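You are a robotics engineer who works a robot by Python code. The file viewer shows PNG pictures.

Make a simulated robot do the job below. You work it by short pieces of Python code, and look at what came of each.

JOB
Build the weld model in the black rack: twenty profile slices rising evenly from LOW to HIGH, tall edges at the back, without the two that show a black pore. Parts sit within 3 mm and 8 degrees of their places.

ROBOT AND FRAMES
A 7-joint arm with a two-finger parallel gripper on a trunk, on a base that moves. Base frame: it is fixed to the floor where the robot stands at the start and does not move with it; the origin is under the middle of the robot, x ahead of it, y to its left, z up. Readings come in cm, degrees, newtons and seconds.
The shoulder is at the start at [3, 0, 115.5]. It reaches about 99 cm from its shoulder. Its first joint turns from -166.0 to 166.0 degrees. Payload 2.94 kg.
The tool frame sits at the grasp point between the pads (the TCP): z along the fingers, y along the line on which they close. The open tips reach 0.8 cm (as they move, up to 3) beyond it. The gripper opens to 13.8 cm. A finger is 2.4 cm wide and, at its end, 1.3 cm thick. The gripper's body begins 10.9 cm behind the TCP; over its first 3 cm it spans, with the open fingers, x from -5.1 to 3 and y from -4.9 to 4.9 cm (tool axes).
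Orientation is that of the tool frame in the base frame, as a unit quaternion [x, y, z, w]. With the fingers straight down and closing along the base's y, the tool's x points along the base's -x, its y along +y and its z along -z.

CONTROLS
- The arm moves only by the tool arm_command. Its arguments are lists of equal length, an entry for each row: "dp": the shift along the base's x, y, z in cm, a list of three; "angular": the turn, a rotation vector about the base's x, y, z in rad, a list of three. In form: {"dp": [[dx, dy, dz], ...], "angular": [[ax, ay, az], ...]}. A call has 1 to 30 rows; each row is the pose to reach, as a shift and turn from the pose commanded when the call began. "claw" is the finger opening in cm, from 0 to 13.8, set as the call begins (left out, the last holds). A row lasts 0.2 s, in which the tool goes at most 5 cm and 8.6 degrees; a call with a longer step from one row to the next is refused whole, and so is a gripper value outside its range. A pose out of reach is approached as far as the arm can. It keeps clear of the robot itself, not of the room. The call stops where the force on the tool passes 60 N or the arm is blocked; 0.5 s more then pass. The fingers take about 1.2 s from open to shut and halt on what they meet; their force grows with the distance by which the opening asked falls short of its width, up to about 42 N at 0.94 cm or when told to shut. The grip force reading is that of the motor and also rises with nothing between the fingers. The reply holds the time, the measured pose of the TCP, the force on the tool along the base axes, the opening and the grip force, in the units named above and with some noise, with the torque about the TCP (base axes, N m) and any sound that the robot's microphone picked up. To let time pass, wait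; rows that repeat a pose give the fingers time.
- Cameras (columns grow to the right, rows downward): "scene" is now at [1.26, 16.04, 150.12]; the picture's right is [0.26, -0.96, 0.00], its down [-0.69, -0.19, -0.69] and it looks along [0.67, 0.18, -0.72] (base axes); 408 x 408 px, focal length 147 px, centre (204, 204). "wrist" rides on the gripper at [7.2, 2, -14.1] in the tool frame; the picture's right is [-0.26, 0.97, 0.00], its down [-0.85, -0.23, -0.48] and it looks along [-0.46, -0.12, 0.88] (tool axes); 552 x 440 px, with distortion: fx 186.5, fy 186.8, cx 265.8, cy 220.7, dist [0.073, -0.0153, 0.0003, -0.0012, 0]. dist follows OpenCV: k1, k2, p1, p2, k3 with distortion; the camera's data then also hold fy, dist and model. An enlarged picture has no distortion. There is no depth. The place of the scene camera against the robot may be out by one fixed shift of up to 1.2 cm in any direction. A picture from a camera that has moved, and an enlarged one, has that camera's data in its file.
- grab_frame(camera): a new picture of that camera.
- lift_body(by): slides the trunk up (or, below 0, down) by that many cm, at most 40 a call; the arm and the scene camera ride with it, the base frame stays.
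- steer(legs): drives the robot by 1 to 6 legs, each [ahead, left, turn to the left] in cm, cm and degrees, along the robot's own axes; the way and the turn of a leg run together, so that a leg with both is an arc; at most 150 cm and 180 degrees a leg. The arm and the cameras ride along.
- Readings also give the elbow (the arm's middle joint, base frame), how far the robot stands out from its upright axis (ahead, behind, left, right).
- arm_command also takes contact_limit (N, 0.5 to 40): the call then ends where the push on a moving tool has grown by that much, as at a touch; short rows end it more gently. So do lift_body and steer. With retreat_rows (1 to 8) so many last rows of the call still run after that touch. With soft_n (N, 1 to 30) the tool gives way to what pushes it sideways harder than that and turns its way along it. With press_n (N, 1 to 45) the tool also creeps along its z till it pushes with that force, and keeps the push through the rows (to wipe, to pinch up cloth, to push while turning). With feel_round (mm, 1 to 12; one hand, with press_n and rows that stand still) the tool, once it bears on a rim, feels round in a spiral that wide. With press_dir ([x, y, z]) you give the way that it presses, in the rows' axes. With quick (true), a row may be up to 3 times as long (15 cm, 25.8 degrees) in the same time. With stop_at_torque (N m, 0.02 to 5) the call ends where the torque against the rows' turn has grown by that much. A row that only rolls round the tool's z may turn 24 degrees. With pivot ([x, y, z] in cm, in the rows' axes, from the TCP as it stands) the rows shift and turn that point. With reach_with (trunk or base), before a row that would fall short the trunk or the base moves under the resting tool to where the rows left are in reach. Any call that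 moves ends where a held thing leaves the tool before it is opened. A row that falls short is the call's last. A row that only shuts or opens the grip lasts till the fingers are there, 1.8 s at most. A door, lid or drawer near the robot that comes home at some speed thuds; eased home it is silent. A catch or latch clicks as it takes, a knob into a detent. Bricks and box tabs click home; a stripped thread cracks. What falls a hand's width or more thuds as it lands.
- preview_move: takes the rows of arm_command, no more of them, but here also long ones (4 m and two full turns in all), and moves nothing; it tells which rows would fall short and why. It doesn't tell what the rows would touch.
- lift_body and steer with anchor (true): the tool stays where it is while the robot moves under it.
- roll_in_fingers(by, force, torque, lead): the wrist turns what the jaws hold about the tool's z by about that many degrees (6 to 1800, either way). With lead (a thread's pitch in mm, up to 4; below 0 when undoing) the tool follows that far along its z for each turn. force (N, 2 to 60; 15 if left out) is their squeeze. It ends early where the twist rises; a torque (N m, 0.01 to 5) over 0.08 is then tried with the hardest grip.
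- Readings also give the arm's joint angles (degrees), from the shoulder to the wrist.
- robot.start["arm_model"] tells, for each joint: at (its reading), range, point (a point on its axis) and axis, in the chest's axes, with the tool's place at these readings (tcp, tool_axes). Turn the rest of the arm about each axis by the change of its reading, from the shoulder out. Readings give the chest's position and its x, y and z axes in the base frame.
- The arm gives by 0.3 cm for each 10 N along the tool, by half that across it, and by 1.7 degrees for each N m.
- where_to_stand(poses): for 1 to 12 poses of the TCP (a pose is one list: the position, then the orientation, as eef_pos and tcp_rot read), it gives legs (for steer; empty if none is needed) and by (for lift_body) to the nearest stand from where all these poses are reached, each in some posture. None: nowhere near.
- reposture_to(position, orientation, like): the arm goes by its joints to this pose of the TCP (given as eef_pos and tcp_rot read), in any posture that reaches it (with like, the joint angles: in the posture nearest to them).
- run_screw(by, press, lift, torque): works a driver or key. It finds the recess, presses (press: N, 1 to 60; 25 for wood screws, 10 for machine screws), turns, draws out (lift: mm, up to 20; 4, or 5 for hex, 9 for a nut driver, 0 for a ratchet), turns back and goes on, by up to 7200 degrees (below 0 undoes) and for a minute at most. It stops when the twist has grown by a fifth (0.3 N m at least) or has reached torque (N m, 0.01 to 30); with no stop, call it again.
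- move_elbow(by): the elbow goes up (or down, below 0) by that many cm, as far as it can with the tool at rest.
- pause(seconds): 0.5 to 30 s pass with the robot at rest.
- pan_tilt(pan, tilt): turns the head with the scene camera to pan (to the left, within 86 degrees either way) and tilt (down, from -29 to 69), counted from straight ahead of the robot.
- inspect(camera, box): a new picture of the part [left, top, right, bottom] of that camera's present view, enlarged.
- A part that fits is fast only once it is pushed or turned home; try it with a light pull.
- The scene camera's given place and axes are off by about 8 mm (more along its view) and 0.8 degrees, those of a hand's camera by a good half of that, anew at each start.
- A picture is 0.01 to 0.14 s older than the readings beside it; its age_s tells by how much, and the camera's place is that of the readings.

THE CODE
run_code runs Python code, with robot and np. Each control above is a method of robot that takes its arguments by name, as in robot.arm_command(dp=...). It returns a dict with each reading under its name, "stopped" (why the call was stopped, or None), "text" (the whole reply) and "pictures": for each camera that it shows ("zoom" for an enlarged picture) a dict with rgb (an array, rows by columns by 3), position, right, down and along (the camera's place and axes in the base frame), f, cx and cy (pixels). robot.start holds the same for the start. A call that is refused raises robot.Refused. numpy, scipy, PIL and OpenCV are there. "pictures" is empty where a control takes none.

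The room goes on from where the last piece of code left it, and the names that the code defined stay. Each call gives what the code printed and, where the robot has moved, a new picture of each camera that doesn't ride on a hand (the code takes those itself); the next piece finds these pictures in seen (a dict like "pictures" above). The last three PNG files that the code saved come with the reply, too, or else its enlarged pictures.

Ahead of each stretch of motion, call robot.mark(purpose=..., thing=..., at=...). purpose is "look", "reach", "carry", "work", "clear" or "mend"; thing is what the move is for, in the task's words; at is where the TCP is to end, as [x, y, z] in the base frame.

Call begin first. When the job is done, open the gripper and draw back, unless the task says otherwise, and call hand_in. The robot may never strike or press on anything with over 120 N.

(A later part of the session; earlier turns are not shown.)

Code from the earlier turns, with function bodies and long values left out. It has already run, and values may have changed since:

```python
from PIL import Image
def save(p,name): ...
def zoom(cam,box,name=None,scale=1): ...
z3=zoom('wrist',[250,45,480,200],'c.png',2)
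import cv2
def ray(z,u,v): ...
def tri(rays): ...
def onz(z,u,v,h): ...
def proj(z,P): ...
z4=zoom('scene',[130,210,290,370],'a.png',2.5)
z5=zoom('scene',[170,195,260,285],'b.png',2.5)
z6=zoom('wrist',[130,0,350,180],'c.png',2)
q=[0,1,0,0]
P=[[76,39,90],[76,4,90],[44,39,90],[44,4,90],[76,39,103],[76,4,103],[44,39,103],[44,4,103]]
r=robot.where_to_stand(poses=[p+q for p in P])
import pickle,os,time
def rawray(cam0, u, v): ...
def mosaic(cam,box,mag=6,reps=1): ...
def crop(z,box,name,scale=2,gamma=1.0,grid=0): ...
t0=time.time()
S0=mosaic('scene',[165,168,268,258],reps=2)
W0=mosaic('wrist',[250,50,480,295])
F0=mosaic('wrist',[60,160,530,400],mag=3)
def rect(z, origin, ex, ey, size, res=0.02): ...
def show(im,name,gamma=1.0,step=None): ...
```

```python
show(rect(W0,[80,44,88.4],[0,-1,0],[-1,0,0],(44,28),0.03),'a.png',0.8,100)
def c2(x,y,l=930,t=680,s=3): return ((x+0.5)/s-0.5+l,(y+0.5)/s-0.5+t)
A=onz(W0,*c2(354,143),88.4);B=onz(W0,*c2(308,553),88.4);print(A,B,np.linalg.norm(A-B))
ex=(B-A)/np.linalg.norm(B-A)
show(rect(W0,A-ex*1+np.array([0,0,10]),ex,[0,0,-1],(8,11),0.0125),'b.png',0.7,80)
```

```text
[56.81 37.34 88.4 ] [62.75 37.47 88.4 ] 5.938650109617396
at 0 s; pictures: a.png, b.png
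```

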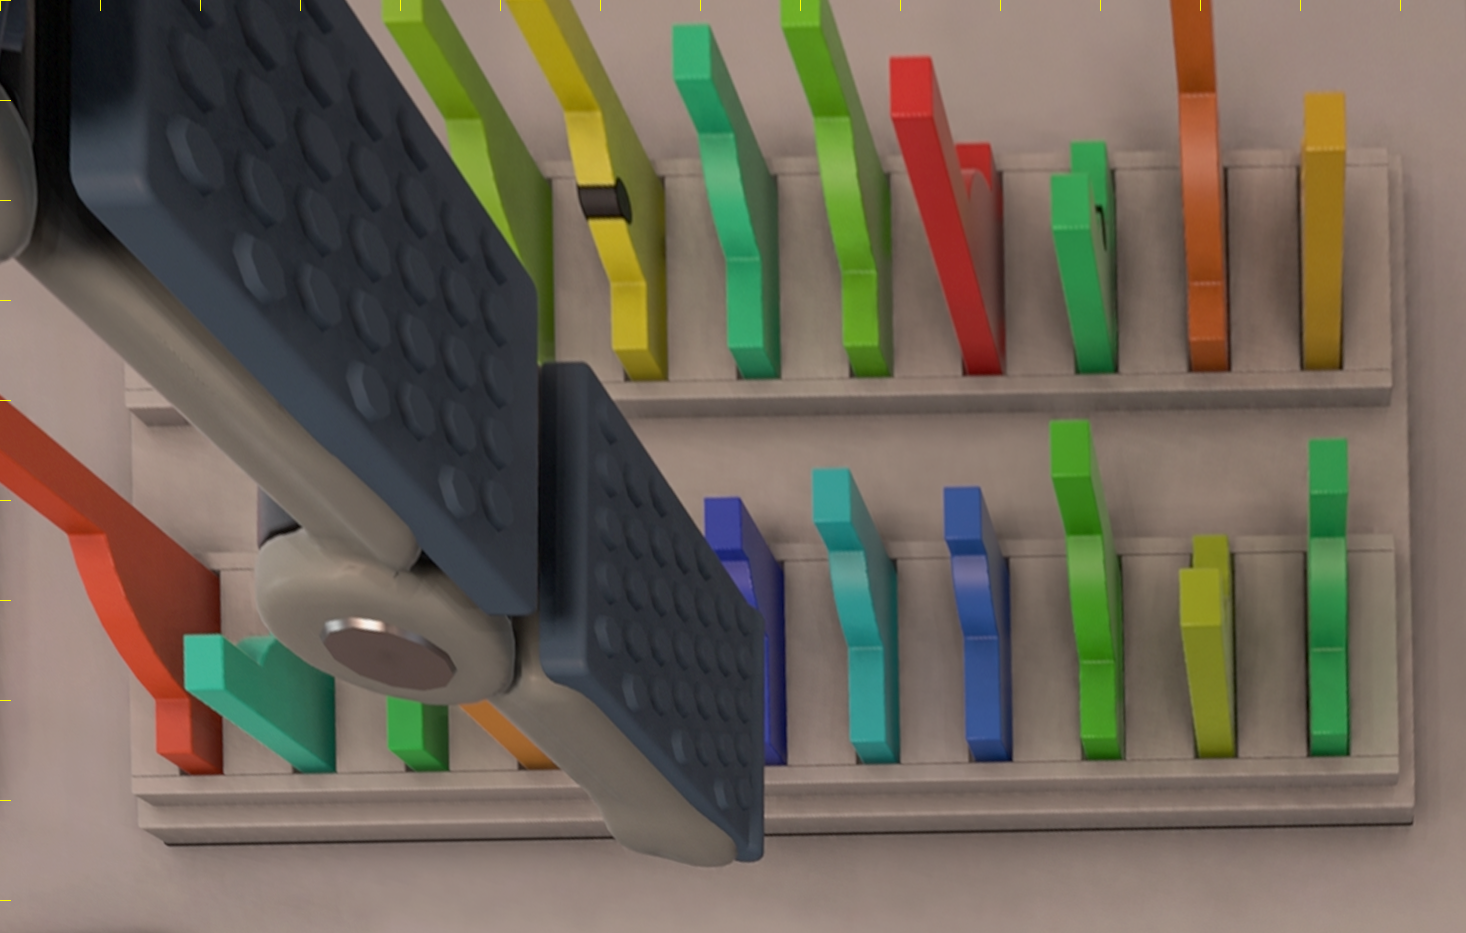

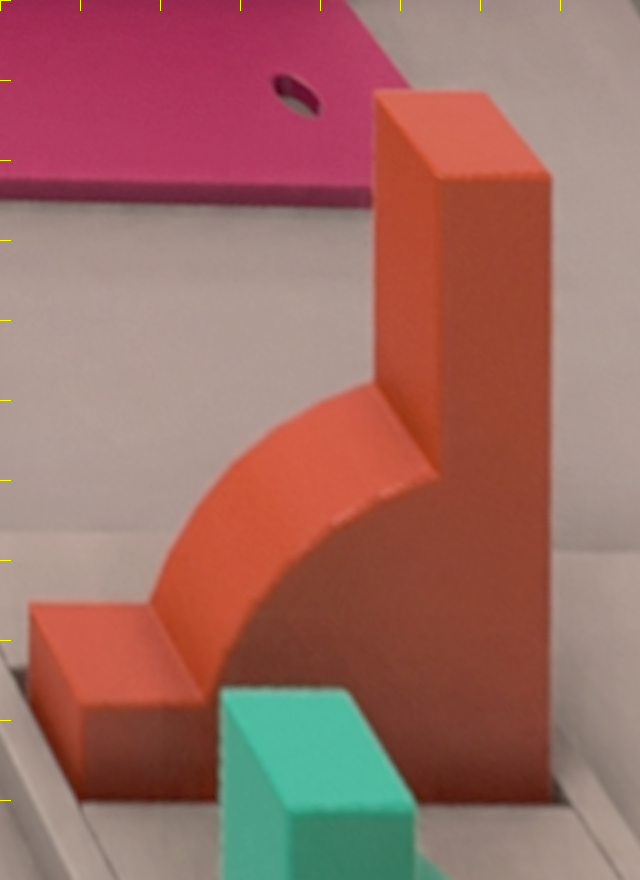

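```python
from scipy.spatial.transform import Rotation as Rot
cur=np.array(robot.start['eef_pos'])
for bx in (3,4.5):
  for yaw in (90,-90):
    for P in ([71.5,38,91.3],[71.5,4.5,91.3],[71.5,38,101],[71.5,4.5,101],[43,39,91.3],[44.5,5,91.3]):
        rel=np.array(P)-[bx,21,0]
        r=robot.preview_move(dp=[list(rel-cur)],angular=[[0,0,np.radians(yaw)]])
        print(bx,yaw,P,r['text'][:200].replace('\n',' | '))
Rz=lambda d: Rot.from_euler('z',d,degrees=True)
R0=Rot.from_quat([0,1,0,0])
for yaw in (90,-90):
    q=list((Rz(yaw)*R0).as_quat())
    r=robot.where_to_stand(poses=[p+q for p in ([71.5,38,91.3],[71.5,4.5,91.3],[71.5,38,101],[71.5,4.5,101],[43,39,91.3],[44.5,5,91.3])]);print(r['text'])
```

```text
3 90 [71.5, 38, 91.3] every row is in reach
3 90 [71.5, 4.5, 91.3] every row is in reach
3 90 [71.5, 38, 101] every row is in reach
3 90 [71.5, 4.5, 101] every row is in reach
3 90 [43, 39, 91.3] every row is in reach
3 90 [44.5, 5, 91.3] every row is in reach
3 -90 [71.5, 38, 91.3] every row is in reach
3 -90 [71.5, 4.5, 91.3] every row is in reach
3 -90 [71.5, 38, 101] every row is in reach
3 -90 [71.5, 4.5, 101] every row is in reach
3 -90 [43, 39, 91.3] every row is in reach
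3 -90 [44.5, 5, 91.3] every row is in reach
4.5 90 [71.5, 38, 91.3] every row is in reach
4.5 90 [71.5, 4.5, 91.3] every row is in reach
4.5 90 [71.5, 38, 101] every row is in reach
4.5 90 [71.5, 4.5, 101] every row is in reach
4.5 90 [43, 39, 91.3] every row is in reach
4.5 90 [44.5, 5, 91.3] every row is in reach
4.5 -90 [71.5, 38, 91.3] every row is in reach
4.5 -90 [71.5, 4.5, 91.3] every row is in reach
4.5 -90 [71.5, 38, 101] every row is in reach
4.5 -90 [71.5, 4.5, 101] every row is in reach
4.5 -90 [43, 39, 91.3] every row is in reach
4.5 -90 [44.5, 5, 91.3] every row is in reach
legs: None
by: None
legs: None
by: None
at 0 s; pictures: scene
```

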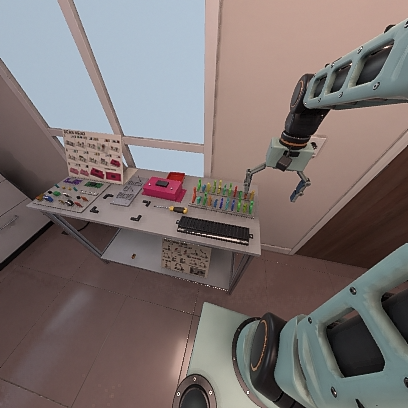

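```python
pickle.dump(dict(S0=S0,W0=W0,F0=F0),open('views0.pkl','wb'))
robot.mark(purpose="reach",thing="profile slices and black rack",at=[46.7,24,116.9])
r=robot.steer(legs=[[4,21,0]])
print(r['text'])
w=robot.grab_frame(camera='wrist')['pictures']['wrist'];save(w,'a.png')
print({k:v for k,v in w.items() if k!='rgb'})
```

```text
clock: 2.4
eef_pos: [46.67, 24.42, 116.9]
tcp_rot: [0.0, 1.0, -0.001, -0.001]
ft_force: [0.2, -0.2, 0.1]
torque: [0.03, 0.01, 0.0]
gripper_width: 13.8
finger_force: 0.0
joint angles: [12.4, 3.4, 17.4, 103.9, -1.1, 72.8, 5.3]
elbow: [12.71, 21.24, 151.26]
trunk travel left (down, up): [-37.5, 7.9]
robot x, y, heading: [4.35, 21.26, -0.2]
stands out: [47.9, 28.3, 28.3, 28.3]
chest position: [4.04, 21.49, 115.48]
chest axes: [[1.0, 0.0, -0.0002], [0.0, 1.0, -0.0001], [0.0002, 0.0001, 1.0]]
head pan, tilt: [15.3, 46.0]
{'position': array([ 39.66,  26.47, 131.05]), 'right': array([ 0.26,  0.96, -0.  ]), 'down': array([ 0.85, -0.23,  0.48]), 'along': array([ 0.46, -0.13, -0.88]), 'f': 186.5, 'cx': 265.8, 'cy': 220.7, 'fy': 186.8, 'dist': array([ 0.07, -0.02,  0.  , -0.  ,  0.  ]), 'model': 'radial', 'age_s': 0.033}
at 2 s; pictures: scene, a.png
```

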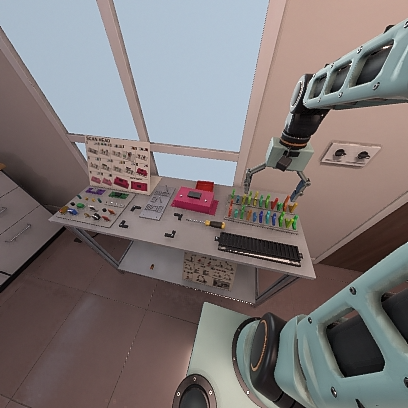

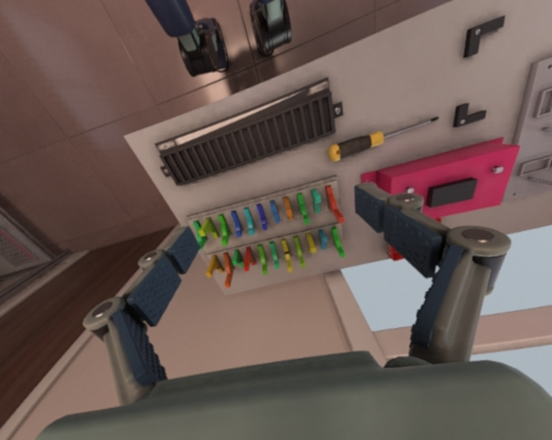

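```python
R1=r
W1=mosaic('wrist',[140,65,375,300])
S1=mosaic('scene',[205,180,320,285],reps=2)
np.set_printoptions(precision=3,suppress=True)
print({k:v for k,v in W1.items() if k!='rgb'})
print({k:v for k,v in W0.items() if k!='rgb'})
print({k:v for k,v in w.items() if k!='rgb'}, r['eef_pos'],r['tcp_rot'])
save(W1,'a.png');crop(S1,[0,0,700,700],'b.png',2)
```

```text
{'f': 1119.0, 'cx': np.float64(731.7250305417313), 'cy': np.float64(896.7856681666289), 'position': array([ 39.66,  26.47, 131.05]), 'right': array([ 0.263,  0.965, -0.001]), 'down': array([ 0.848, -0.231,  0.476]), 'along': array([ 0.459, -0.126, -0.879]), 'spread': array([0., 0., 0., 0., 0., 0., 0., 0., 0., 0., 0., 0.]), 'cam': 'wrist'}
{'f': 1119.0, 'cx': np.float64(94.67773914875436), 'cy': np.float64(977.1292525818675), 'position': array([ 35.52,   4.87, 131.02]), 'right': array([0.261, 0.965, 0.001]), 'down': array([ 0.849, -0.23 ,  0.475]), 'along': array([ 0.459, -0.123, -0.88 ]), 'spread': array([0., 0., 0., 0., 0., 0., 0., 0., 0., 0., 0., 0.]), 'cam': 'wrist'}
{'position': array([ 39.66,  26.47, 131.05]), 'right': array([ 0.263,  0.965, -0.001]), 'down': array([ 0.849, -0.231,  0.476]), 'along': array([ 0.459, -0.126, -0.879]), 'f': 186.5, 'cx': 265.8, 'cy': 220.7, 'fy': 186.8, 'dist': array([ 0.073, -0.015,  0.   , -0.001,  0.   ]), 'model': 'radial', 'age_s': 0.033} [46.67, 24.42, 116.9] [0.0, 1.0, -0.001, -0.001]
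at 2 s; pictures: a.png, b.png
```

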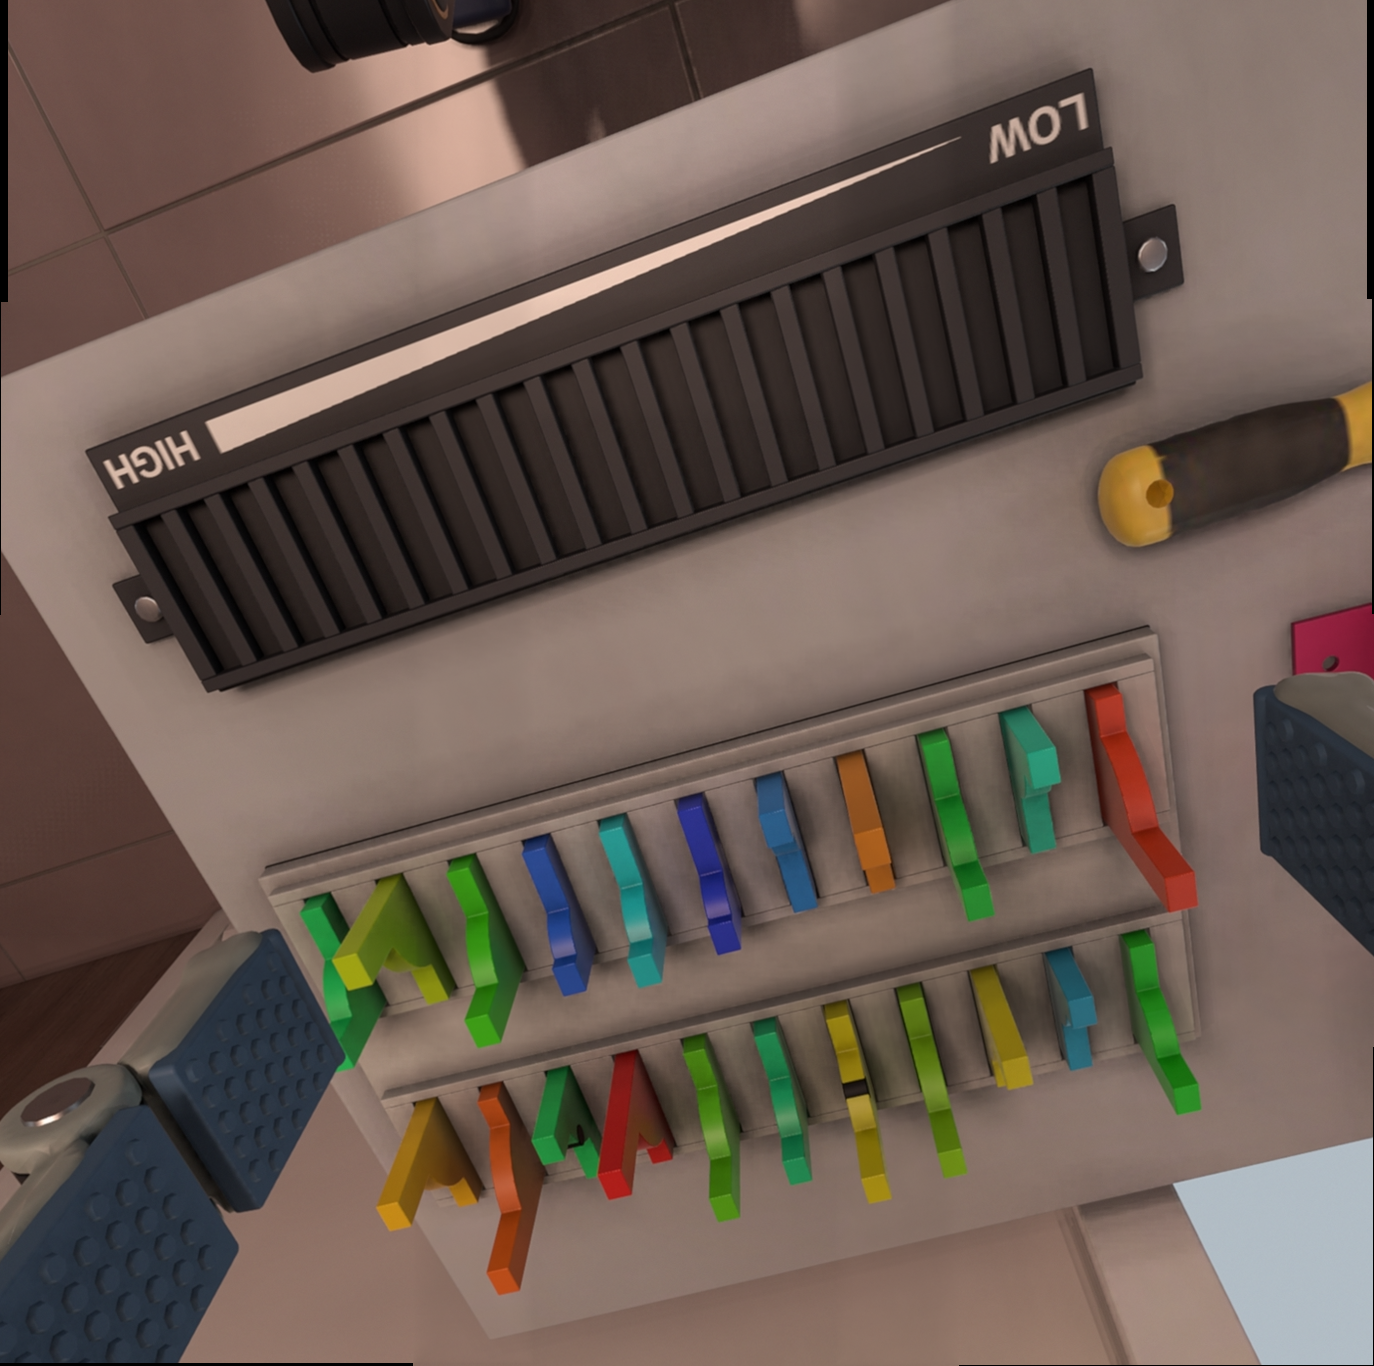

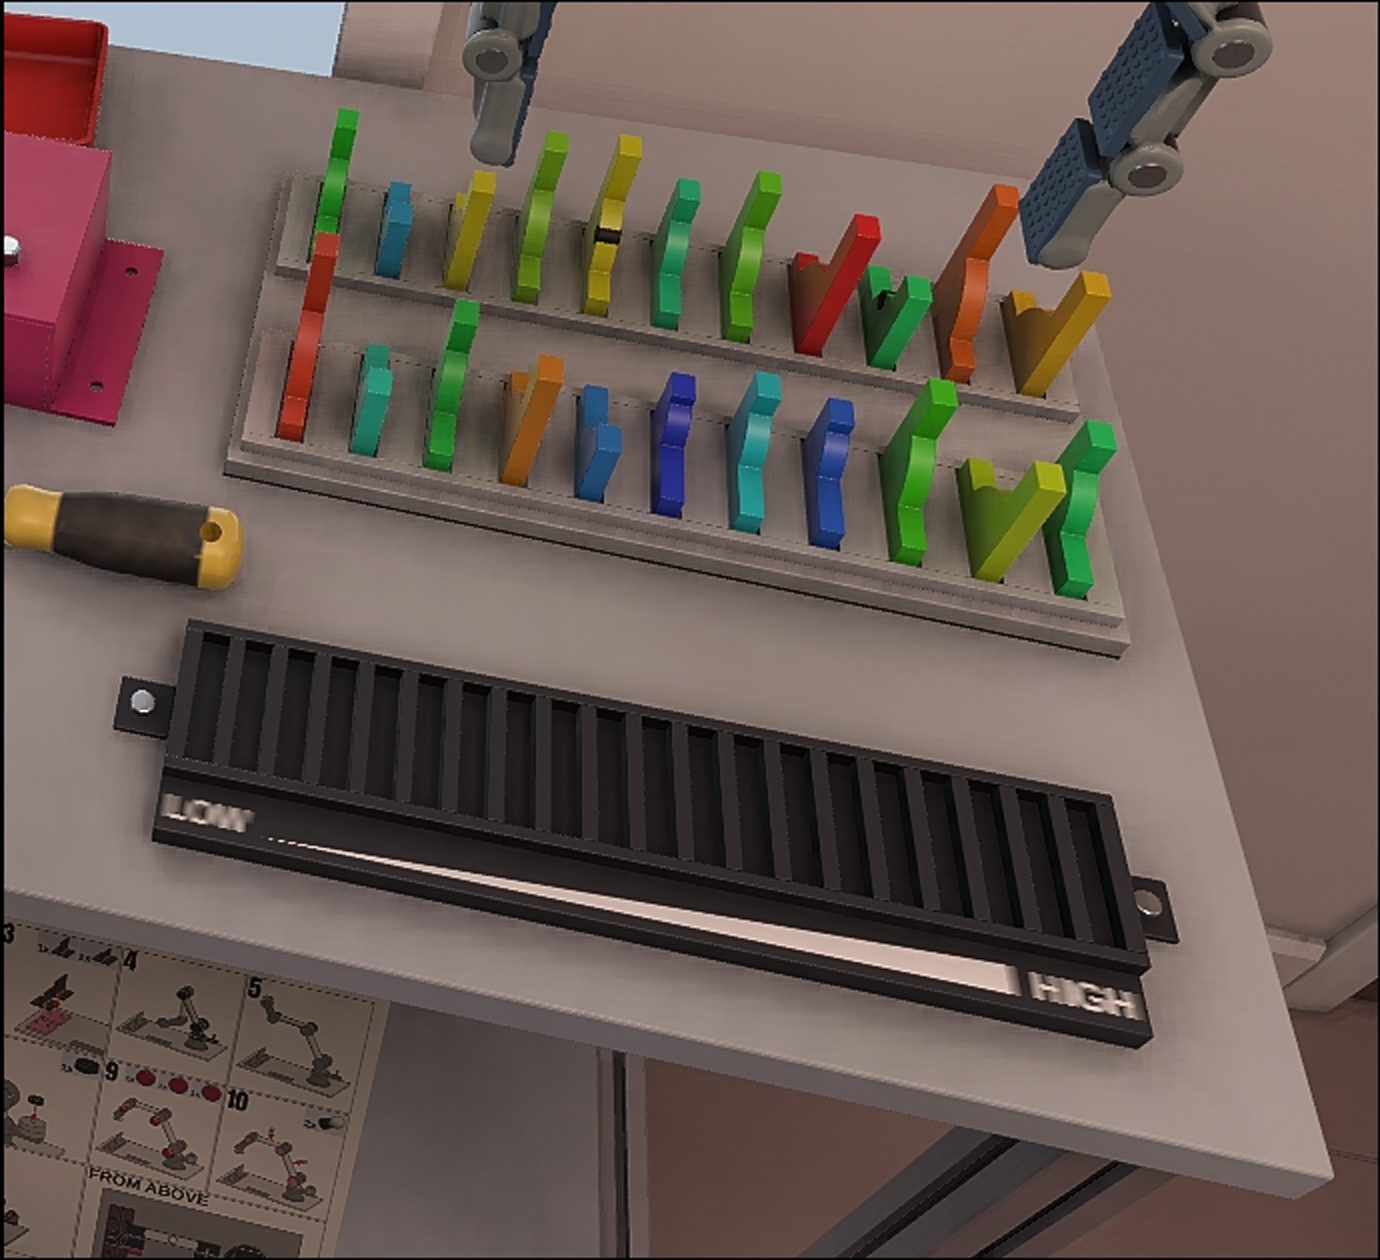

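```python
for k,(a,b) in {'rack fH':((101,548),(109,517)),'rack fL':((1223,161),(1111,147)),'rack bH':((156,729),(209,692)),'rack bL':((1193,402),(1142,377)),'screw':((94,644),(148,608)),
 'tray fH':((161,938),(273,896)),'tray fL':((1124,695),(1153,659)),'tray B fH':((221,1142),(381,1096)),'table back corner':((251,1398),(491,1339)),'F1top':((1216,925),(1180,890)),'F6top':((654,978),(724,936)),'B8top':((545,1231),(615,1183)),'plate fH':((143,912),(264,868)),'label fH':((79,477),(86,451))}.items():
    print(k,*tri([ray(W0,*a),ray(W1,*b)]))
tops={'F1':(1180,890),'F2':(1044,768),'F3':(978,902),'F4':(874,847),'F5':(779,834),'F6':(724,936),'F7':(647,969),'F8':(570,978),'F9':(484,1030),'F10':(352,971),'F11':(342,1052),
'B1':(1184,1097),'B2':(1082,1011),'B3':(1016,1072),'B4':(952,1162),'B5':(877,1187),'B6':(797,1169),'B7':(725,1205),'B8':(615,1183),'B9':(549,1149),'B10':(504,1279),'B11':(394,1215)}
topsS={'F1':(327,241),'F2':(379,376),'F3':(467,309),'F4':(551,365),'F5':(608,434),'F6':(683,383),'F7':(766,382),'F8':(841,409),'F9':(941,389),'F10':(1047,477),'F11':(1099,433),
'B1':(348,117),'B2':(399,208),'B3':(484,179),'B4':(557,139),'B5':(630,143),'B6':(688,188),'B7':(769,180),'B8':(867,224),'B9':(918,286),'B10':(1006,194),'B11':(1095,282)}
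for k in tops:
    print(k,*tri([ray(W1,*tops[k]),ray(S1,topsS[k][0]/2-.25,topsS[k][1]/2-.25)]))
```

```text
rack fH [40.649  3.752 90.598] [np.float64(0.0110919619732851), np.float64(0.011091961973274143)]
rack fL [38.958 38.512 90.52 ] [np.float64(0.02441236732597032), np.float64(0.02441236732597016)]
rack bH [47.252  4.078 90.543] [np.float64(0.01127184664510039), np.float64(0.01127184664509559)]
rack bL [45.583 38.793 90.602] [np.float64(0.01597952063794731), np.float64(0.01597952063795216)]
screw [43.993  2.601 89.058] [np.float64(0.002193915917048279), np.float64(0.0021939159170415667)]
tray fH [55.947  2.207 90.048] [np.float64(0.0771301144374901), np.float64(0.07713011443750521)]
tray fL [55.306 38.358 90.378] [np.float64(0.029631526771146107), np.float64(0.029631526771147262)]
tray B fH [66.64   2.417 90.211] [np.float64(0.14407713414485826), np.float64(0.14407713414487142)]
table back corner [85.146  0.303 88.413] [np.float64(0.04571291431120507), np.float64(0.04571291431119127)]
F1top [60.638 36.327 97.884] [np.float64(0.04442852650266573), np.float64(0.04442852650269078)]
F6top [60.979 20.321 93.213] [np.float64(0.04998884976580963), np.float64(0.049988849765804186)]
B8top [68.002 14.004 97.945] [np.float64(0.019821877386569143), np.float64(0.019821877386542147)]
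plate fH [55.153  1.693 88.804] [np.float64(0.03872281026102577), np.float64(0.03872281026100985)]
label fH [38.445  3.581 89.611] [np.float64(0.04234616855543142), np.float64(0.04234616855541988)]
F1 [62.672 37.455 95.302] [np.float64(0.42224401576753195), np.float64(0.4222440157675287)]
F2 [57.992 34.004 92.387] [np.float64(0.550737859050815), np.float64(0.5507378590507911)]
F3 [62.816 30.686 92.639] [np.float64(0.5359255945738883), np.float64(0.5359255945739014)]
F4 [58.063 27.269 95.145] [np.float64(0.5595124422447857), np.float64(0.5595124422447858)]
F5 [58.41  23.922 91.341] [np.float64(0.6429218528305661), np.float64(0.6429218528305591)]
F6 [62.242 20.725 91.412] [np.float64(0.7335340320675977), np.float64(0.7335340320675972)]
F7 [62.033 17.599 92.797] [np.float64(0.7574366858443469), np.float64(0.7574366858443474)]
F8 [61.648 14.44  92.576] [np.float64(0.7769623470323994), np.float64(0.7769623470324063)]
F9 [61.213 11.491 95.481] [np.float64(0.80686376835211), np.float64(0.8068637683521095)]
F10 [56.871  8.273 96.313] [np.float64(0.8793890740743514), np.float64(0.8793890740743289)]
F11 [60.655  5.654 95.403] [np.float64(0.7151942687411901), np.float64(0.7151942687412011)]
B1 [75.356 37.727 91.986] [np.float64(0.382049783732696), np.float64(0.3820497837326713)]
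B2 [70.551 34.307 90.796] [np.float64(0.5324590944047055), np.float64(0.5324590944046986)]
B3 [71.052 30.765 93.202] [np.float64(0.4737512425650456), np.float64(0.4737512425650484)]
B4 [76.294 27.337 92.085] [np.float64(0.49285119575721836), np.float64(0.4928511957572296)]
B5 [76.432 23.844 92.528] [np.float64(0.5470514904792388), np.float64(0.5470514904792447)]
B6 [75.687 20.496 91.033] [np.float64(0.6739257568355889), np.float64(0.6739257568355901)]
B7 [74.708 17.321 93.334] [np.float64(0.7094004823077747), np.float64(0.709400482307771)]
B8 [68.902 14.377 96.838] [np.float64(0.7554961360361797), np.float64(0.755496136036187)]
B9 [68.2   11.481 94.567] [np.float64(0.7895302806876401), np.float64(0.7895302806876422)]
B10 [70.513  9.295 98.805] [np.float64(0.7603438548368725), np.float64(0.7603438548368595)]
B11 [66.468  6.166 98.359] [np.float64(0.7726733025376659), np.float64(0.7726733025376542)]
at 2 s; pictures: none, as the robot has not moved
```

```python
src=r'''
import numpy as np, cv2
from scipy.spatial.transform import Rotation as Rot
from scipy.optimize import least_squares
from scipy.ndimage import map_coordinates, gaussian_filter
NAMES=['F%d'%i for i in range(1,12)]+['B%d'%i for i in range(1,12)]
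FLIP={'F2','F4','F5','F10','B2','B3','B8','B9','B11'}
def Rzm(deg):
    a=np.radians(deg);c,s=np.cos(a),np.sin(a);return np.array([[c,-s,0],[s,c,0],[0,0,1]])
def camRt(z):
    R=np.c_[z['right'],z['down'],z['along']];U,_,Vt=np.linalg.svd(R);return U@Vt,np.array(z['position'],float)
def campose(z,G):
    R,t=camRt(z);c=z['cam'][0]
    t=t+R@np.array([G[c+'_tx'],G[c+'_ty'],G[c+'_tz']])
    R=R@Rot.from_rotvec(np.radians([G[c+'_rx'],G[c+'_ry'],G[c+'_rz']])).as_matrix()
    n=z['name']
    if n+'_tx' in G:
        t=t+np.array([G[n+'_tx'],G[n+'_ty'],G[n+'_tz']])
        R=Rot.from_rotvec(np.radians([G[n+'_rx'],G[n+'_ry'],G[n+'_rz']])).as_matrix()@R
    return R,t
def pj(z,Rt,P):
    Q=(P-Rt[1])@Rt[0]
    return np.stack([z['cx']+z['f']*Q[...,0]/Q[...,2],z['cy']+z['f']*Q[...,1]/Q[...,2]],-1)
def corrected(z,G):
    R,t=campose(z,G);d=dict(z);d.update(position=t,right=R[:,0],down=R[:,1],along=R[:,2]);return d
def rackT(G): return Rzm(G['r_yaw']),np.array([G['r_x'],G['r_y'],G['r_z']])
def trayT(G): return Rzm(G['t_yaw']),np.array([G['t_x'],G['t_y'],G['t_z']])
def slotpos(G,i):
    R,t=rackT(G);return t+R@np.array([0,(9.5-i)*G['r_p'],0])
def traypos(G,n):
    R,t=trayT(G);k=int(n[1:])
    return t+R@np.array([(-.5 if n[0]=='F' else .5)*G['t_row'],(6-k)*G['t_p'],0])
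def sliceT(G,n,state):
    # frame: origin at the middle of the slice at the level of the holder's top; +x towards the post
    s=state.get(n,'tray')
    if s=='tray':
        R,t=trayT(G);p=traypos(G,n)+R@np.array([G[n+'_dx'],G[n+'_dy'],0])
        return R@Rzm(G[n+'_yaw']+(180 if n in FLIP else 0)),p
    R,t=rackT(G);p=slotpos(G,s)+R@np.array([G[n+'_rdx'],G[n+'_rdy'],G['r_dz']+G[n+'_rdz']])
    return R@Rzm(G[n+'_ryaw'])@Rot.from_euler('xy',[G[n+'_rroll'],G[n+'_rpitch']],degrees=True).as_matrix(),p
def slice_boxes(G,n):
    L,T,h=G['s_L']/2,G['s_T']/2,G[n+'_h'];pw=G['s_pw'];toe=G['s_toe']
    f=np.clip((h-2.3)/5.4,0,1);bh=min(0.9+1.9*f,h-toe-.1);bl=1.3+1.6*f
    B=[([-L,-T,-.8],[L,T,toe]),([L-pw,-T,toe],[L,T,h])]
    for a,b in((1,.45),(.75,.75),(.4,1)): B.append(([L-pw-bl*a,-T,toe],[L-pw,T,toe+bh*b]))
    return B
def edges(G,state,parts=('rack','tray','slices')):
    # list of (tag, A, B, inside point or None, sign)
    E=[]
    def add(tag,T,a,b,out=None,sg=0):
        R,t=T;E.append((tag,t+R@np.array(a,float),t+R@np.array(b,float),None if out is None else R@np.array(out,float),sg))
    if 'rack' in parts:
        T=rackT(G);L=G['r_L']/2;w=G['r_w']/2;p=G['r_p'];Lo=L+G['r_wall'];Y=9.5*p+w+G['r_end']
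        for i in range(20):
            v=(9.5-i)*p
            for s in(1,-1):
                add('rack',T,[-L+.15,v+s*w,0],[L-.15,v+s*w,0],[0,s,0],1)
                add('rack',T,[s*L,v-w+.15,0],[s*L,v+w-.15,0],[s,0,0],1)
        for s in(1,-1):
            add('racko',T,[s*Lo,-Y+.2,0],[s*Lo,Y-.2,0])
            add('racko',T,[-Lo+.2,s*Y,0],[Lo-.2,s*Y,0])
    if 'tray' in parts:
        T=trayT(G);L=G['t_L']/2;w=G['t_w']/2;p=G['t_p'];Lo=L+G['t_wall']
        for r,c in((-.5,'F'),(.5,'B')):
            u=r*G['t_row']
            for k in range(1,12):
                if state.get(c+str(k),'tray')!='tray':
                    v=(6-k)*p
                    for s in(1,-1):
                        add('tray',T,[u-L+.15,v+s*w,0],[u+L-.15,v+s*w,0],[0,s,0],1)
                        add('tray',T,[u+s*L,v-w+.15,0],[u+s*L,v+w-.15,0],[s,0,0],1)
            add('trayo',T,[u-Lo,-5.3*p,0],[u-Lo,5.3*p,0],[1,0,0],1)
    if 'slices' in parts:
        for n in NAMES:
            if state.get(n)=='hand': continue
            T=sliceT(G,n,state);L,W,h=G['s_L']/2,G['s_T']/2,G[n+'_h'];a=L-G['s_pw'];toe=G['s_toe'];m=.12
            f=np.clip((h-2.3)/5.4,0,1);bh=min(1.1+1.9*f,h-toe);bl=1.5+1.6*f
            for s in(1,-1):
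                add(n,T,[a+m,s*W,h],[L-m,s*W,h])
                add(n,T,[L,s*W,.15],[L,s*W,h-m])
                if h-m-(toe+bh)>.3: add(n,T,[a,s*W,toe+bh],[a,s*W,h-m])
                add(n,T,[-L,s*W,.15],[-L,s*W,toe-m])
                add(n,T,[-L+m,s*W,toe],[a-bl,s*W,toe])
            add(n,T,[a,-W+m,h],[a,W-m,h]);add(n,T,[L,-W+m,h],[L,W-m,h]);add(n,T,[-L,-W+m,toe],[-L,W-m,toe])
    return E
def occluded(P,c,G,state,extra=(),grow=0.0):
    occ=np.zeros(len(P),bool)
    objs=[(sliceT(G,n,state),slice_boxes(G,n),-0.004) for n in NAMES if state.get(n)!='hand']+list(extra)
    for (R,t),B,g in objs:
        o=(c-t)@R;d=(P-t)@R-o
        for lo,hi in B:
            with np.errstate(divide='ignore',invalid='ignore'):
                t1=(np.array(lo)-g-o)/d;t2=(np.array(hi)+g-o)/d
            tn=np.minimum(t1,t2).max(1);tf=np.maximum(t1,t2).min(1)
            occ|=(tn<tf)&(tn<1)&(tf>0)
    return occ
def prep(z):
    if 'lg' not in z:
        im=np.asarray(z['rgb']).astype(np.float32)
        z['lg']=gaussian_filter(im,(0.8,0.8,0))
        z['valid']=cv2.erode((im.sum(2)>12).astype(np.uint8),np.ones((9,9),np.uint8))>0
def measure(z,G,state,rng=5,parts=('rack','tray','slices'),step=.6,extra=(),thr=1.2):
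    prep(z);Rt=campose(z,G);E=edges(G,state,parts)
    idx=[];fr=[];hl=[]
    for k,e in enumerate(E):
        l=np.linalg.norm(e[2]-e[1]);n=max(1,int(round(l/step)))
        for j in range(n): idx.append(k);fr.append((j+.5)/n);hl.append(.5/n)
    idx=np.array(idx);fr=np.array(fr);hl=np.array(hl)
    A=np.array([e[1] for e in E])[idx];B=np.array([e[2] for e in E])[idx]
    P=A+(B-A)*fr[:,None];D=(B-A)*hl[:,None]
    H,W=z['valid'].shape
    uv=pj(z,Rt,P);ok=(uv[:,0]>15)&(uv[:,1]>15)&(uv[:,0]<W-15)&(uv[:,1]<H-15)&((P-Rt[1])@Rt[0][:,2]>3)
    for s in(0,1,-1):
        w=np.where(ok)[0];ok[w]&=~occluded(P[w]+s*D[w],Rt[1],G,state,extra)
    w=np.where(ok)[0];ok[w]&=z['valid'][uv[w,1].astype(int),uv[w,0].astype(int)]
    if 'mask' in z:
        w=np.where(ok)[0];ok[w]&=~z['mask'][uv[w,1].astype(int),uv[w,0].astype(int)]
    idx,fr,P,D,uv=idx[ok],fr[ok],P[ok],D[ok],uv[ok]
    tv=(pj(z,Rt,P+D)-pj(z,Rt,P-D))/2;tl=np.linalg.norm(tv,axis=1)
    nv=np.c_[-tv[:,1],tv[:,0]]/tl[:,None]
    sg=np.zeros(len(P))
    for j,k in enumerate(idx):
        if E[k][4]:
            sg[j]=np.sign((pj(z,Rt,P[j]+.05*E[k][3])-uv[j])@nv[j])*E[k][4]
    ss=np.arange(-rng-1,rng+1.01,.5);aa=np.linspace(-.9,.9,9)
    X=uv[:,None,None,:]+ss[None,:,None,None]*nv[:,None,None,:]+aa[None,None,:,None]*tv[:,None,None,:]
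    prof=np.stack([map_coordinates(z['lg'][...,c],[X[...,1],X[...,0]],order=1,mode='nearest').mean(2) for c in range(3)],-1)
    g=(prof[:,2:]-prof[:,:-2]);s1=ss[1:-1]
    gm=np.where(sg[:,None]!=0,g.mean(2)*sg[:,None]*2,np.linalg.norm(g,axis=2))
    pk=np.zeros_like(gm,bool);pk[:,1:-1]=(gm[:,1:-1]>=gm[:,2:])&(gm[:,1:-1]>gm[:,:-2])
    sc=np.where(pk,np.sqrt(np.maximum(gm,0))*np.exp(-.5*(s1/(rng*.8))**2),-1)
    b=sc.argmax(1);ar=np.arange(len(b));b=np.clip(b,1,len(s1)-2)
    y0,y1,y2=gm[ar,b-1],gm[ar,b],gm[ar,b+1]
    off=s1[b]+.5*np.clip(.5*(y0-y2)/np.where(np.abs(y0-2*y1+y2)>1e-9,y0-2*y1+y2,-1),-1,1)
    good=(sc.max(1)>0)&(y1>thr)&(tl>1.5)
    return dict(idx=idx[good],fr=fr[good],pt=(uv+off[:,None]*nv)[good],n=nv[good],off=off[good],tag=np.array([E[k][0] for k in idx[good]]),parts=parts,state=dict(state),nE=len(E),key=edgekey(G,state,parts))
def edgekey(G,state,parts): return None
def resid(z,m,G,cache=None):
    k=(m['parts'],tuple(sorted(m['state'].items(),key=str)))
    if cache is not None and k in cache: A,B=cache[k]
    else:
        E=edges(G,m['state'],m['parts']);A=np.array([e[1] for e in E]);B=np.array([e[2] for e in E])
        if cache is not None: cache[k]=(A,B)
    P=A[m['idx']]+(B-A)[m['idx']]*m['fr'][:,None]
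    return ((pj(z,campose(z,G),P)-m['pt'])*m['n']).sum(1)
'''
src=src.replace("if h-m-(toe+bh)>.3: add(n,T,[a,s*W,toe+bh],[a,s*W,h-m])","add(n,T,[a,s*W,min(toe+bh,h-m-.05)],[a,s*W,h-m])")
src+=r'''
def solve(views,ms,G,free,prior,sig=.6,extra_res=None,iters=4):
    G=dict(G);x=np.array([G[k] for k in free],float)
    def f(x):
        g=dict(G);g.update(zip(free,x));c={}
        r=np.concatenate([resid(z,m,g,c)/z.get('sig',sig) for z,m in zip(views,ms)])
        p=[(g[k]-prior[k][0])/prior[k][1] for k in free if k in prior]
        if extra_res: p=np.r_[p,extra_res(g)]
        return r,np.array(p,float)
    for it in range(iters):
        r,p=f(x);r0=np.r_[r,p]
        if it in(0,2):
            J=np.zeros((len(r0),len(x)))
            for j in range(len(x)):
                d=x.copy();d[j]+=1e-4;J[:,j]=(np.concatenate(f(d))-r0)/1e-4
        dx=np.zeros(len(x))
        for k in range(8):
            rr=(r0+J@dx)[:len(r)]
            w=np.r_[1/(1+(rr/1.5)**2),np.ones(len(p))]
            Hs=J.T@(J*w[:,None])+1e-6*np.eye(len(x));dx=-np.linalg.solve(Hs,J.T@(w*r0))
        x=x+dx
    G.update(zip(free,x));return G,dict(zip(free,np.sqrt(np.diag(np.linalg.inv(Hs)))))
def overlay(z,G,state,m=None,scale=1,parts=('rack','tray','slices'),gamma=.75):
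    im=(255*(np.asarray(z['rgb'])/255.)**gamma).astype(np.uint8);im=cv2.resize(im,None,fx=scale,fy=scale,interpolation=cv2.INTER_CUBIC)
    Rt=campose(z,G);q=lambda p:tuple(int(v) for v in np.clip(((p+.5)*scale-.5)*16,-1e6,1e6))
    if m is None:
        for e in edges(G,state,parts):
            if min((np.array(e[1:3])-Rt[1])@Rt[0][:,2])>2: cv2.line(im,q(pj(z,Rt,e[1])),q(pj(z,Rt,e[2])),(255,255,255),1,cv2.LINE_AA,4)
    else:
        r=resid(z,m,G)
        for p,n,rr in zip(m['pt'],m['n'],r):
            cv2.circle(im,q(p+n*rr),24,(255,255,255) if abs(rr)<1.5 else (255,0,255),-1,cv2.LINE_AA,4)
    return im
'''
open('fit.py','w').write(src);exec(src)
G={}
for c in 'ws':
    for k in('tx','ty','tz','rx','ry','rz'):G[c+'_'+k]=0.
G.update(r_x=43.11,r_y=21.28,r_z=90.56,r_yaw=2.77,r_p=1.706,r_w=1.09,r_L=5.66,r_wall=.48,r_end=.62,r_dz=0,
 t_x=64.4,t_y=20.4,t_z=90.2,t_yaw=1.0,t_p=3.24,t_row=11.0,t_L=5.7,t_w=1.1,t_wall=.48,s_L=5.55,s_T=.96,s_pw=1.34,s_toe=1.15)
for z,n in((W0,'W0'),(W1,'W1'),(S0,'S0'),(S1,'S1')): z['name']=n
for n in NAMES:
    G.update({n+'_dx':0,n+'_dy':0,n+'_yaw':0,n+'_h':5})
    for k in('rdx','rdy','rdz','ryaw','rroll','rpitch'):G[n+'_'+k]=0.
# seed tray from the post tops seen in both hand pictures
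t0={'F1':(1216,925),'F2':(1052,802),'F6':(654,978),'F7':(579,1012),'F8':(488,1022),'F9':(423,1074),'F10':(320,1013),'F11':(252,1100),'B4':(866,1210),'B5':(790,1234),'B6':(684,1217),'B7':(617,1255),'B8':(545,1231),'B9':(441,1198),'B10':(394,1332),'B11':(295,1266)}
for k in t0: print(k,*tri([ray(W0,*t0[k]),ray(W1,*tops[k])]))
```

```text
F1 [60.638 36.327 97.884] [np.float64(0.04442852650266573), np.float64(0.04442852650269078)]
F2 [56.593 33.117 94.576] [np.float64(0.04824680779963608), np.float64(0.04824680779962309)]
F6 [60.979 20.321 93.213] [np.float64(0.04998884976580963), np.float64(0.049988849765804186)]
F7 [61.172 17.164 94.047] [np.float64(0.03717447518993475), np.float64(0.03717447518991777)]
F8 [61.15  13.916 93.398] [np.float64(0.03650645938852764), np.float64(0.03650645938853808)]
F9 [61.161 10.756 95.79 ] [np.float64(0.026023239903310697), np.float64(0.026023239903314163)]
F10 [57.009  7.413 96.569] [np.float64(0.0025994885688553227), np.float64(0.002599488568842273)]
F11 [61.461  4.309 94.571] [np.float64(0.012137840561995388), np.float64(0.01213784056199054)]
B4 [71.938 26.908 96.255] [np.float64(0.03838173821573098), np.float64(0.03838173821572219)]
B5 [71.952 23.746 96.751] [np.float64(0.06541560501217118), np.float64(0.0654156050121623)]
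B6 [71.902 20.527 94.807] [np.float64(0.07013475048793212), np.float64(0.0701347504879153)]
B7 [72.068 17.326 95.94 ] [np.float64(0.03448482249278724), np.float64(0.034484822492774375)]
B8 [68.002 14.004 97.945] [np.float64(0.019821877386569143), np.float64(0.019821877386542147)]
B9 [67.992 10.831 95.018] [np.float64(0.03074889783462313), np.float64(0.030748897834612706)]
B10 [72.204  7.718 97.537] [np.float64(0.0008327429795951229), np.float64(0.0008327429795901703)]
B11 [68.042  4.428 97.08 ] [np.float64(0.0009972174413558448), np.float64(0.000997217441363344)]
at 2 s; pictures: none, as the robot has not moved
```

```python
G.update(t_p=3.2,t_y=20.42,t_x=64.4,t_yaw=1.2)
state={}
for n in NAMES:
    R,t=sliceT(G,n,state);c=t+R@np.array([2.1,0,0]);o,d=ray(W1,*tops[n])
    s=(c-o)[:2]@d[:2]/(d[:2]@d[:2]);p=o+s*d;G[n+'_h']=p[2]-G['t_z']
print({n:round(G[n+'_h'],2) for n in sorted(NAMES,key=lambda n:G[n+'_h'])})
def polymask(z,polys):
    m=np.zeros(z['rgb'].shape[:2],np.uint8)
    for p in polys: cv2.fillPoly(m,[np.array(p,np.int32)],1)
    z['mask']=cv2.dilate(m,np.ones((13,13),np.uint8))>0
polymask(W0,[[(615,765),(735,750),(815,820),(930,810),(1005,850),(1000,915),(1150,1015),(1307,1000),(1307,1417),(1000,1417),(1020,1305),(785,1085),(755,1050),(622,930)]])
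polymask(W1,[[(280,927),(348,1065),(255,1210),(240,1250),(180,1366),(0,1366),(0,1100),(130,1055),(215,935)]])
show(overlay(W1,G,state),'a.png')
```

```text
{'F6': np.float64(3.09), 'F8': np.float64(3.31), 'B2': np.float64(3.98), 'F7': np.float64(4.06), 'F5': np.float64(4.23), 'F11': np.float64(4.49), 'B6': np.float64(4.62), 'F2': np.float64(4.62), 'B9': np.float64(4.89), 'F3': np.float64(5.27), 'B1': np.float64(5.37), 'F9': np.float64(5.58), 'B7': np.float64(5.81), 'B4': np.float64(6.19), 'F10': np.float64(6.37), 'B5': np.float64(6.67), 'B3': np.float64(6.72), 'B11': np.float64(6.85), 'F4': np.float64(7.19), 'B10': np.float64(7.32), 'F1': np.float64(7.7), 'B8': np.float64(7.88)}
at 2 s; pictures: a.png
```

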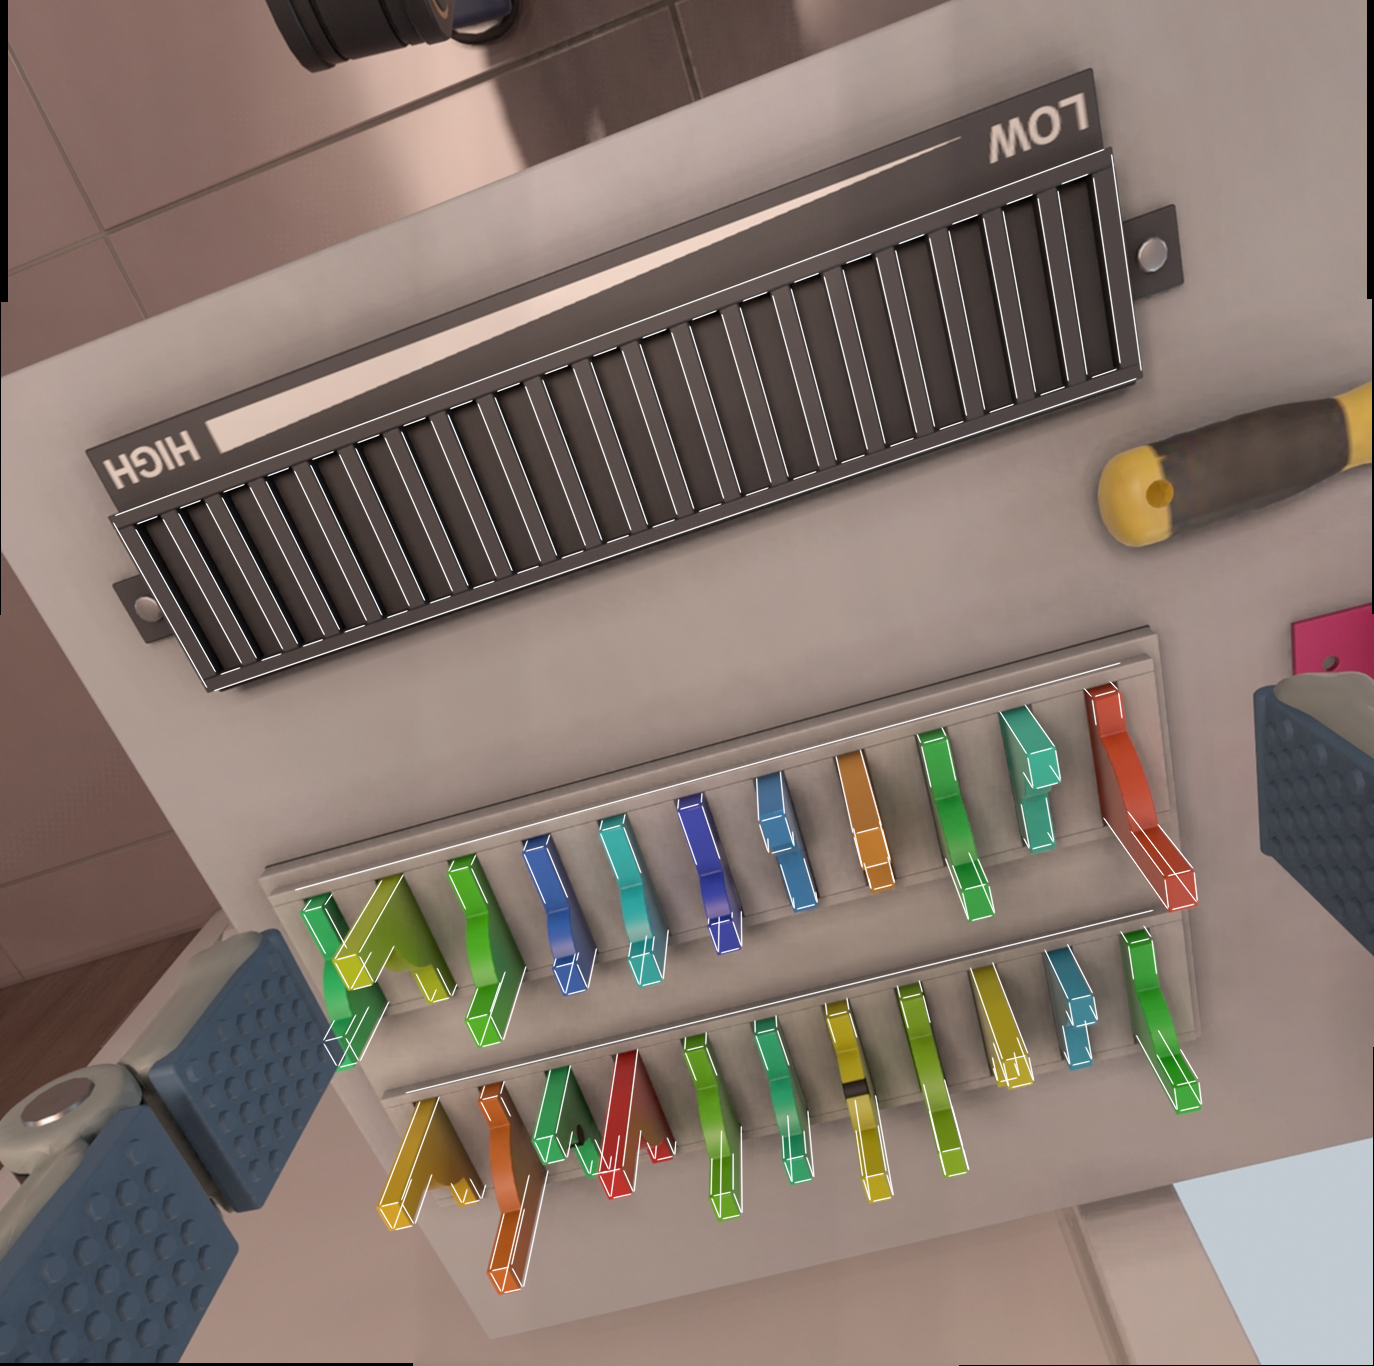

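```python
prior={}
def addview(z,st=.05,sr=.08):
    n=z['name']
    for k in('tx','ty','tz'):G[n+'_'+k]=0.;prior[n+'_'+k]=(0,st)
    for k in('rx','ry','rz'):G[n+'_'+k]=0.;prior[n+'_'+k]=(0,sr)
vk=lambda n:[n+'_'+k for k in('tx','ty','tz','rx','ry','rz')]
addview(W0);addview(W1)
for k in('tx','ty','tz'):prior['w_'+k]=(0,.3);prior['s_'+k]=(0,1)
for k in('rx','ry','rz'):prior['w_'+k]=(0,.4);prior['s_'+k]=(0,.8)
for n in NAMES:
    prior[n+'_dx']=(0,.04);prior[n+'_dy']=(0,.04);prior[n+'_yaw']=(0,.4)
geo=['r_x','r_y','r_z','r_yaw','r_w','r_L','r_wall','r_end','t_x','t_y','t_z','t_yaw','t_row','t_wall','s_L','s_T','s_pw','s_toe','t_p']
G['r_p']=1.7;G['F11_h']=4.6;G['F5_h']=3.6;G['B2_h']=3.8;G['F2_h']=4.4
hs=[n+'_h' for n in NAMES]
views=[W0,W1]
t0=time.time()
for rng,free in((7,geo+hs),(5,geo+hs+vk('w')+vk('W0')+vk('W1')),(3,geo+hs+vk('w')+vk('W0')+vk('W1')+[n+k for n in NAMES for k in('_dx','_dy','_yaw')])):
    ms=[measure(z,G,state,rng) for z in views]
    G,sd=solve(views,ms,G,free,prior)
    print([ (len(m['idx']),round(np.median(np.abs(resid(z,m,G))),2)) for z,m in zip(views,ms)],time.time()-t0)
print({k:round(float(G[k]),3) for k in geo+vk('w')+vk('W0')+vk('W1')})
for n in sorted(NAMES,key=lambda n:G[n+'_h']): print(n,n in FLIP,np.array([G[n+k] for k in('_h','_dx','_dy','_yaw')]),round(sd[n+'_h'],3))
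show(overlay(W1,G,state,ms[1]),'a.png')
```

```text
[(1084, np.float64(0.64)), (1261, np.float64(0.41))] 2.227325439453125
[(1075, np.float64(0.24)), (1273, np.float64(0.21))] 3.5187180042266846
[(1070, np.float64(0.22)), (1267, np.float64(0.19))] 5.5994720458984375
{'r_x': 43.097, 'r_y': 21.165, 'r_z': 90.66, 'r_yaw': 2.806, 'r_w': 1.118, 'r_L': 5.682, 'r_wall': 0.48, 'r_end': 0.679, 't_x': 64.327, 't_y': 20.326, 't_z': 90.644, 't_yaw': 1.0, 't_row': 10.988, 't_wall': 0.57, 's_L': 5.55, 's_T': 0.971, 's_pw': 1.336, 's_toe': 0.999, 't_p': 3.198, 'w_tx': 0.001, 'w_ty': 0.001, 'w_tz': 0.006, 'w_rx': -0.017, 'w_ry': -0.048, 'w_rz': -0.067, 'W0_tx': 0.012, 'W0_ty': 0.072, 'W0_tz': 0.013, 'W0_rx': -0.032, 'W0_ry': -0.027, 'W0_rz': -0.045, 'W1_tx': -0.012, 'W1_ty': -0.072, 'W1_tz': -0.013, 'W1_rx': 0.029, 'W1_ry': 0.027, 'W1_rz': 0.046}
F6 False [ 2.826 -0.009  0.001 -0.019] 0.048
F8 False [ 3.044 -0.    -0.003 -0.109] 0.046
F5 True [3.335 0.    0.004 0.008] 0.077
B2 True [ 3.625  0.005 -0.003  0.005] 0.059
F7 False [ 3.791 -0.001 -0.001 -0.046] 0.045
F2 True [4.071 0.007 0.013 0.131] 0.043
B6 False [ 4.28  -0.008 -0.     0.041] 0.044
F11 False [ 4.545 -0.014  0.001 -0.206] 0.052
B9 True [ 4.554  0.004 -0.    -0.014] 0.045
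F3 False [ 4.792 -0.002 -0.    -0.061] 0.059
B1 False [ 5.024  0.012 -0.006 -0.061] 0.052
F9 False [ 5.287 -0.    -0.002 -0.105] 0.045
B7 False [ 5.526 -0.001 -0.001 -0.011] 0.044
B4 False [ 5.794 -0.006 -0.003 -0.029] 0.042
F10 True [ 6.082  0.002  0.003 -0.013] 0.045
B5 False [ 6.291 -0.003 -0.001 -0.032] 0.042
B3 True [ 6.334 -0.012 -0.003  0.014] 0.067
B11 True [ 6.568 -0.01   0.009 -0.17 ] 0.044
F4 True [6.794 0.021 0.003 0.015] 0.063
B10 False [ 7.049 -0.015 -0.004  0.17 ] 0.044
F1 False [ 7.316  0.004  0.003 -0.041] 0.041
B8 True [ 7.521  0.027 -0.008 -0.074] 0.043
at 2 s; pictures: a.png
```

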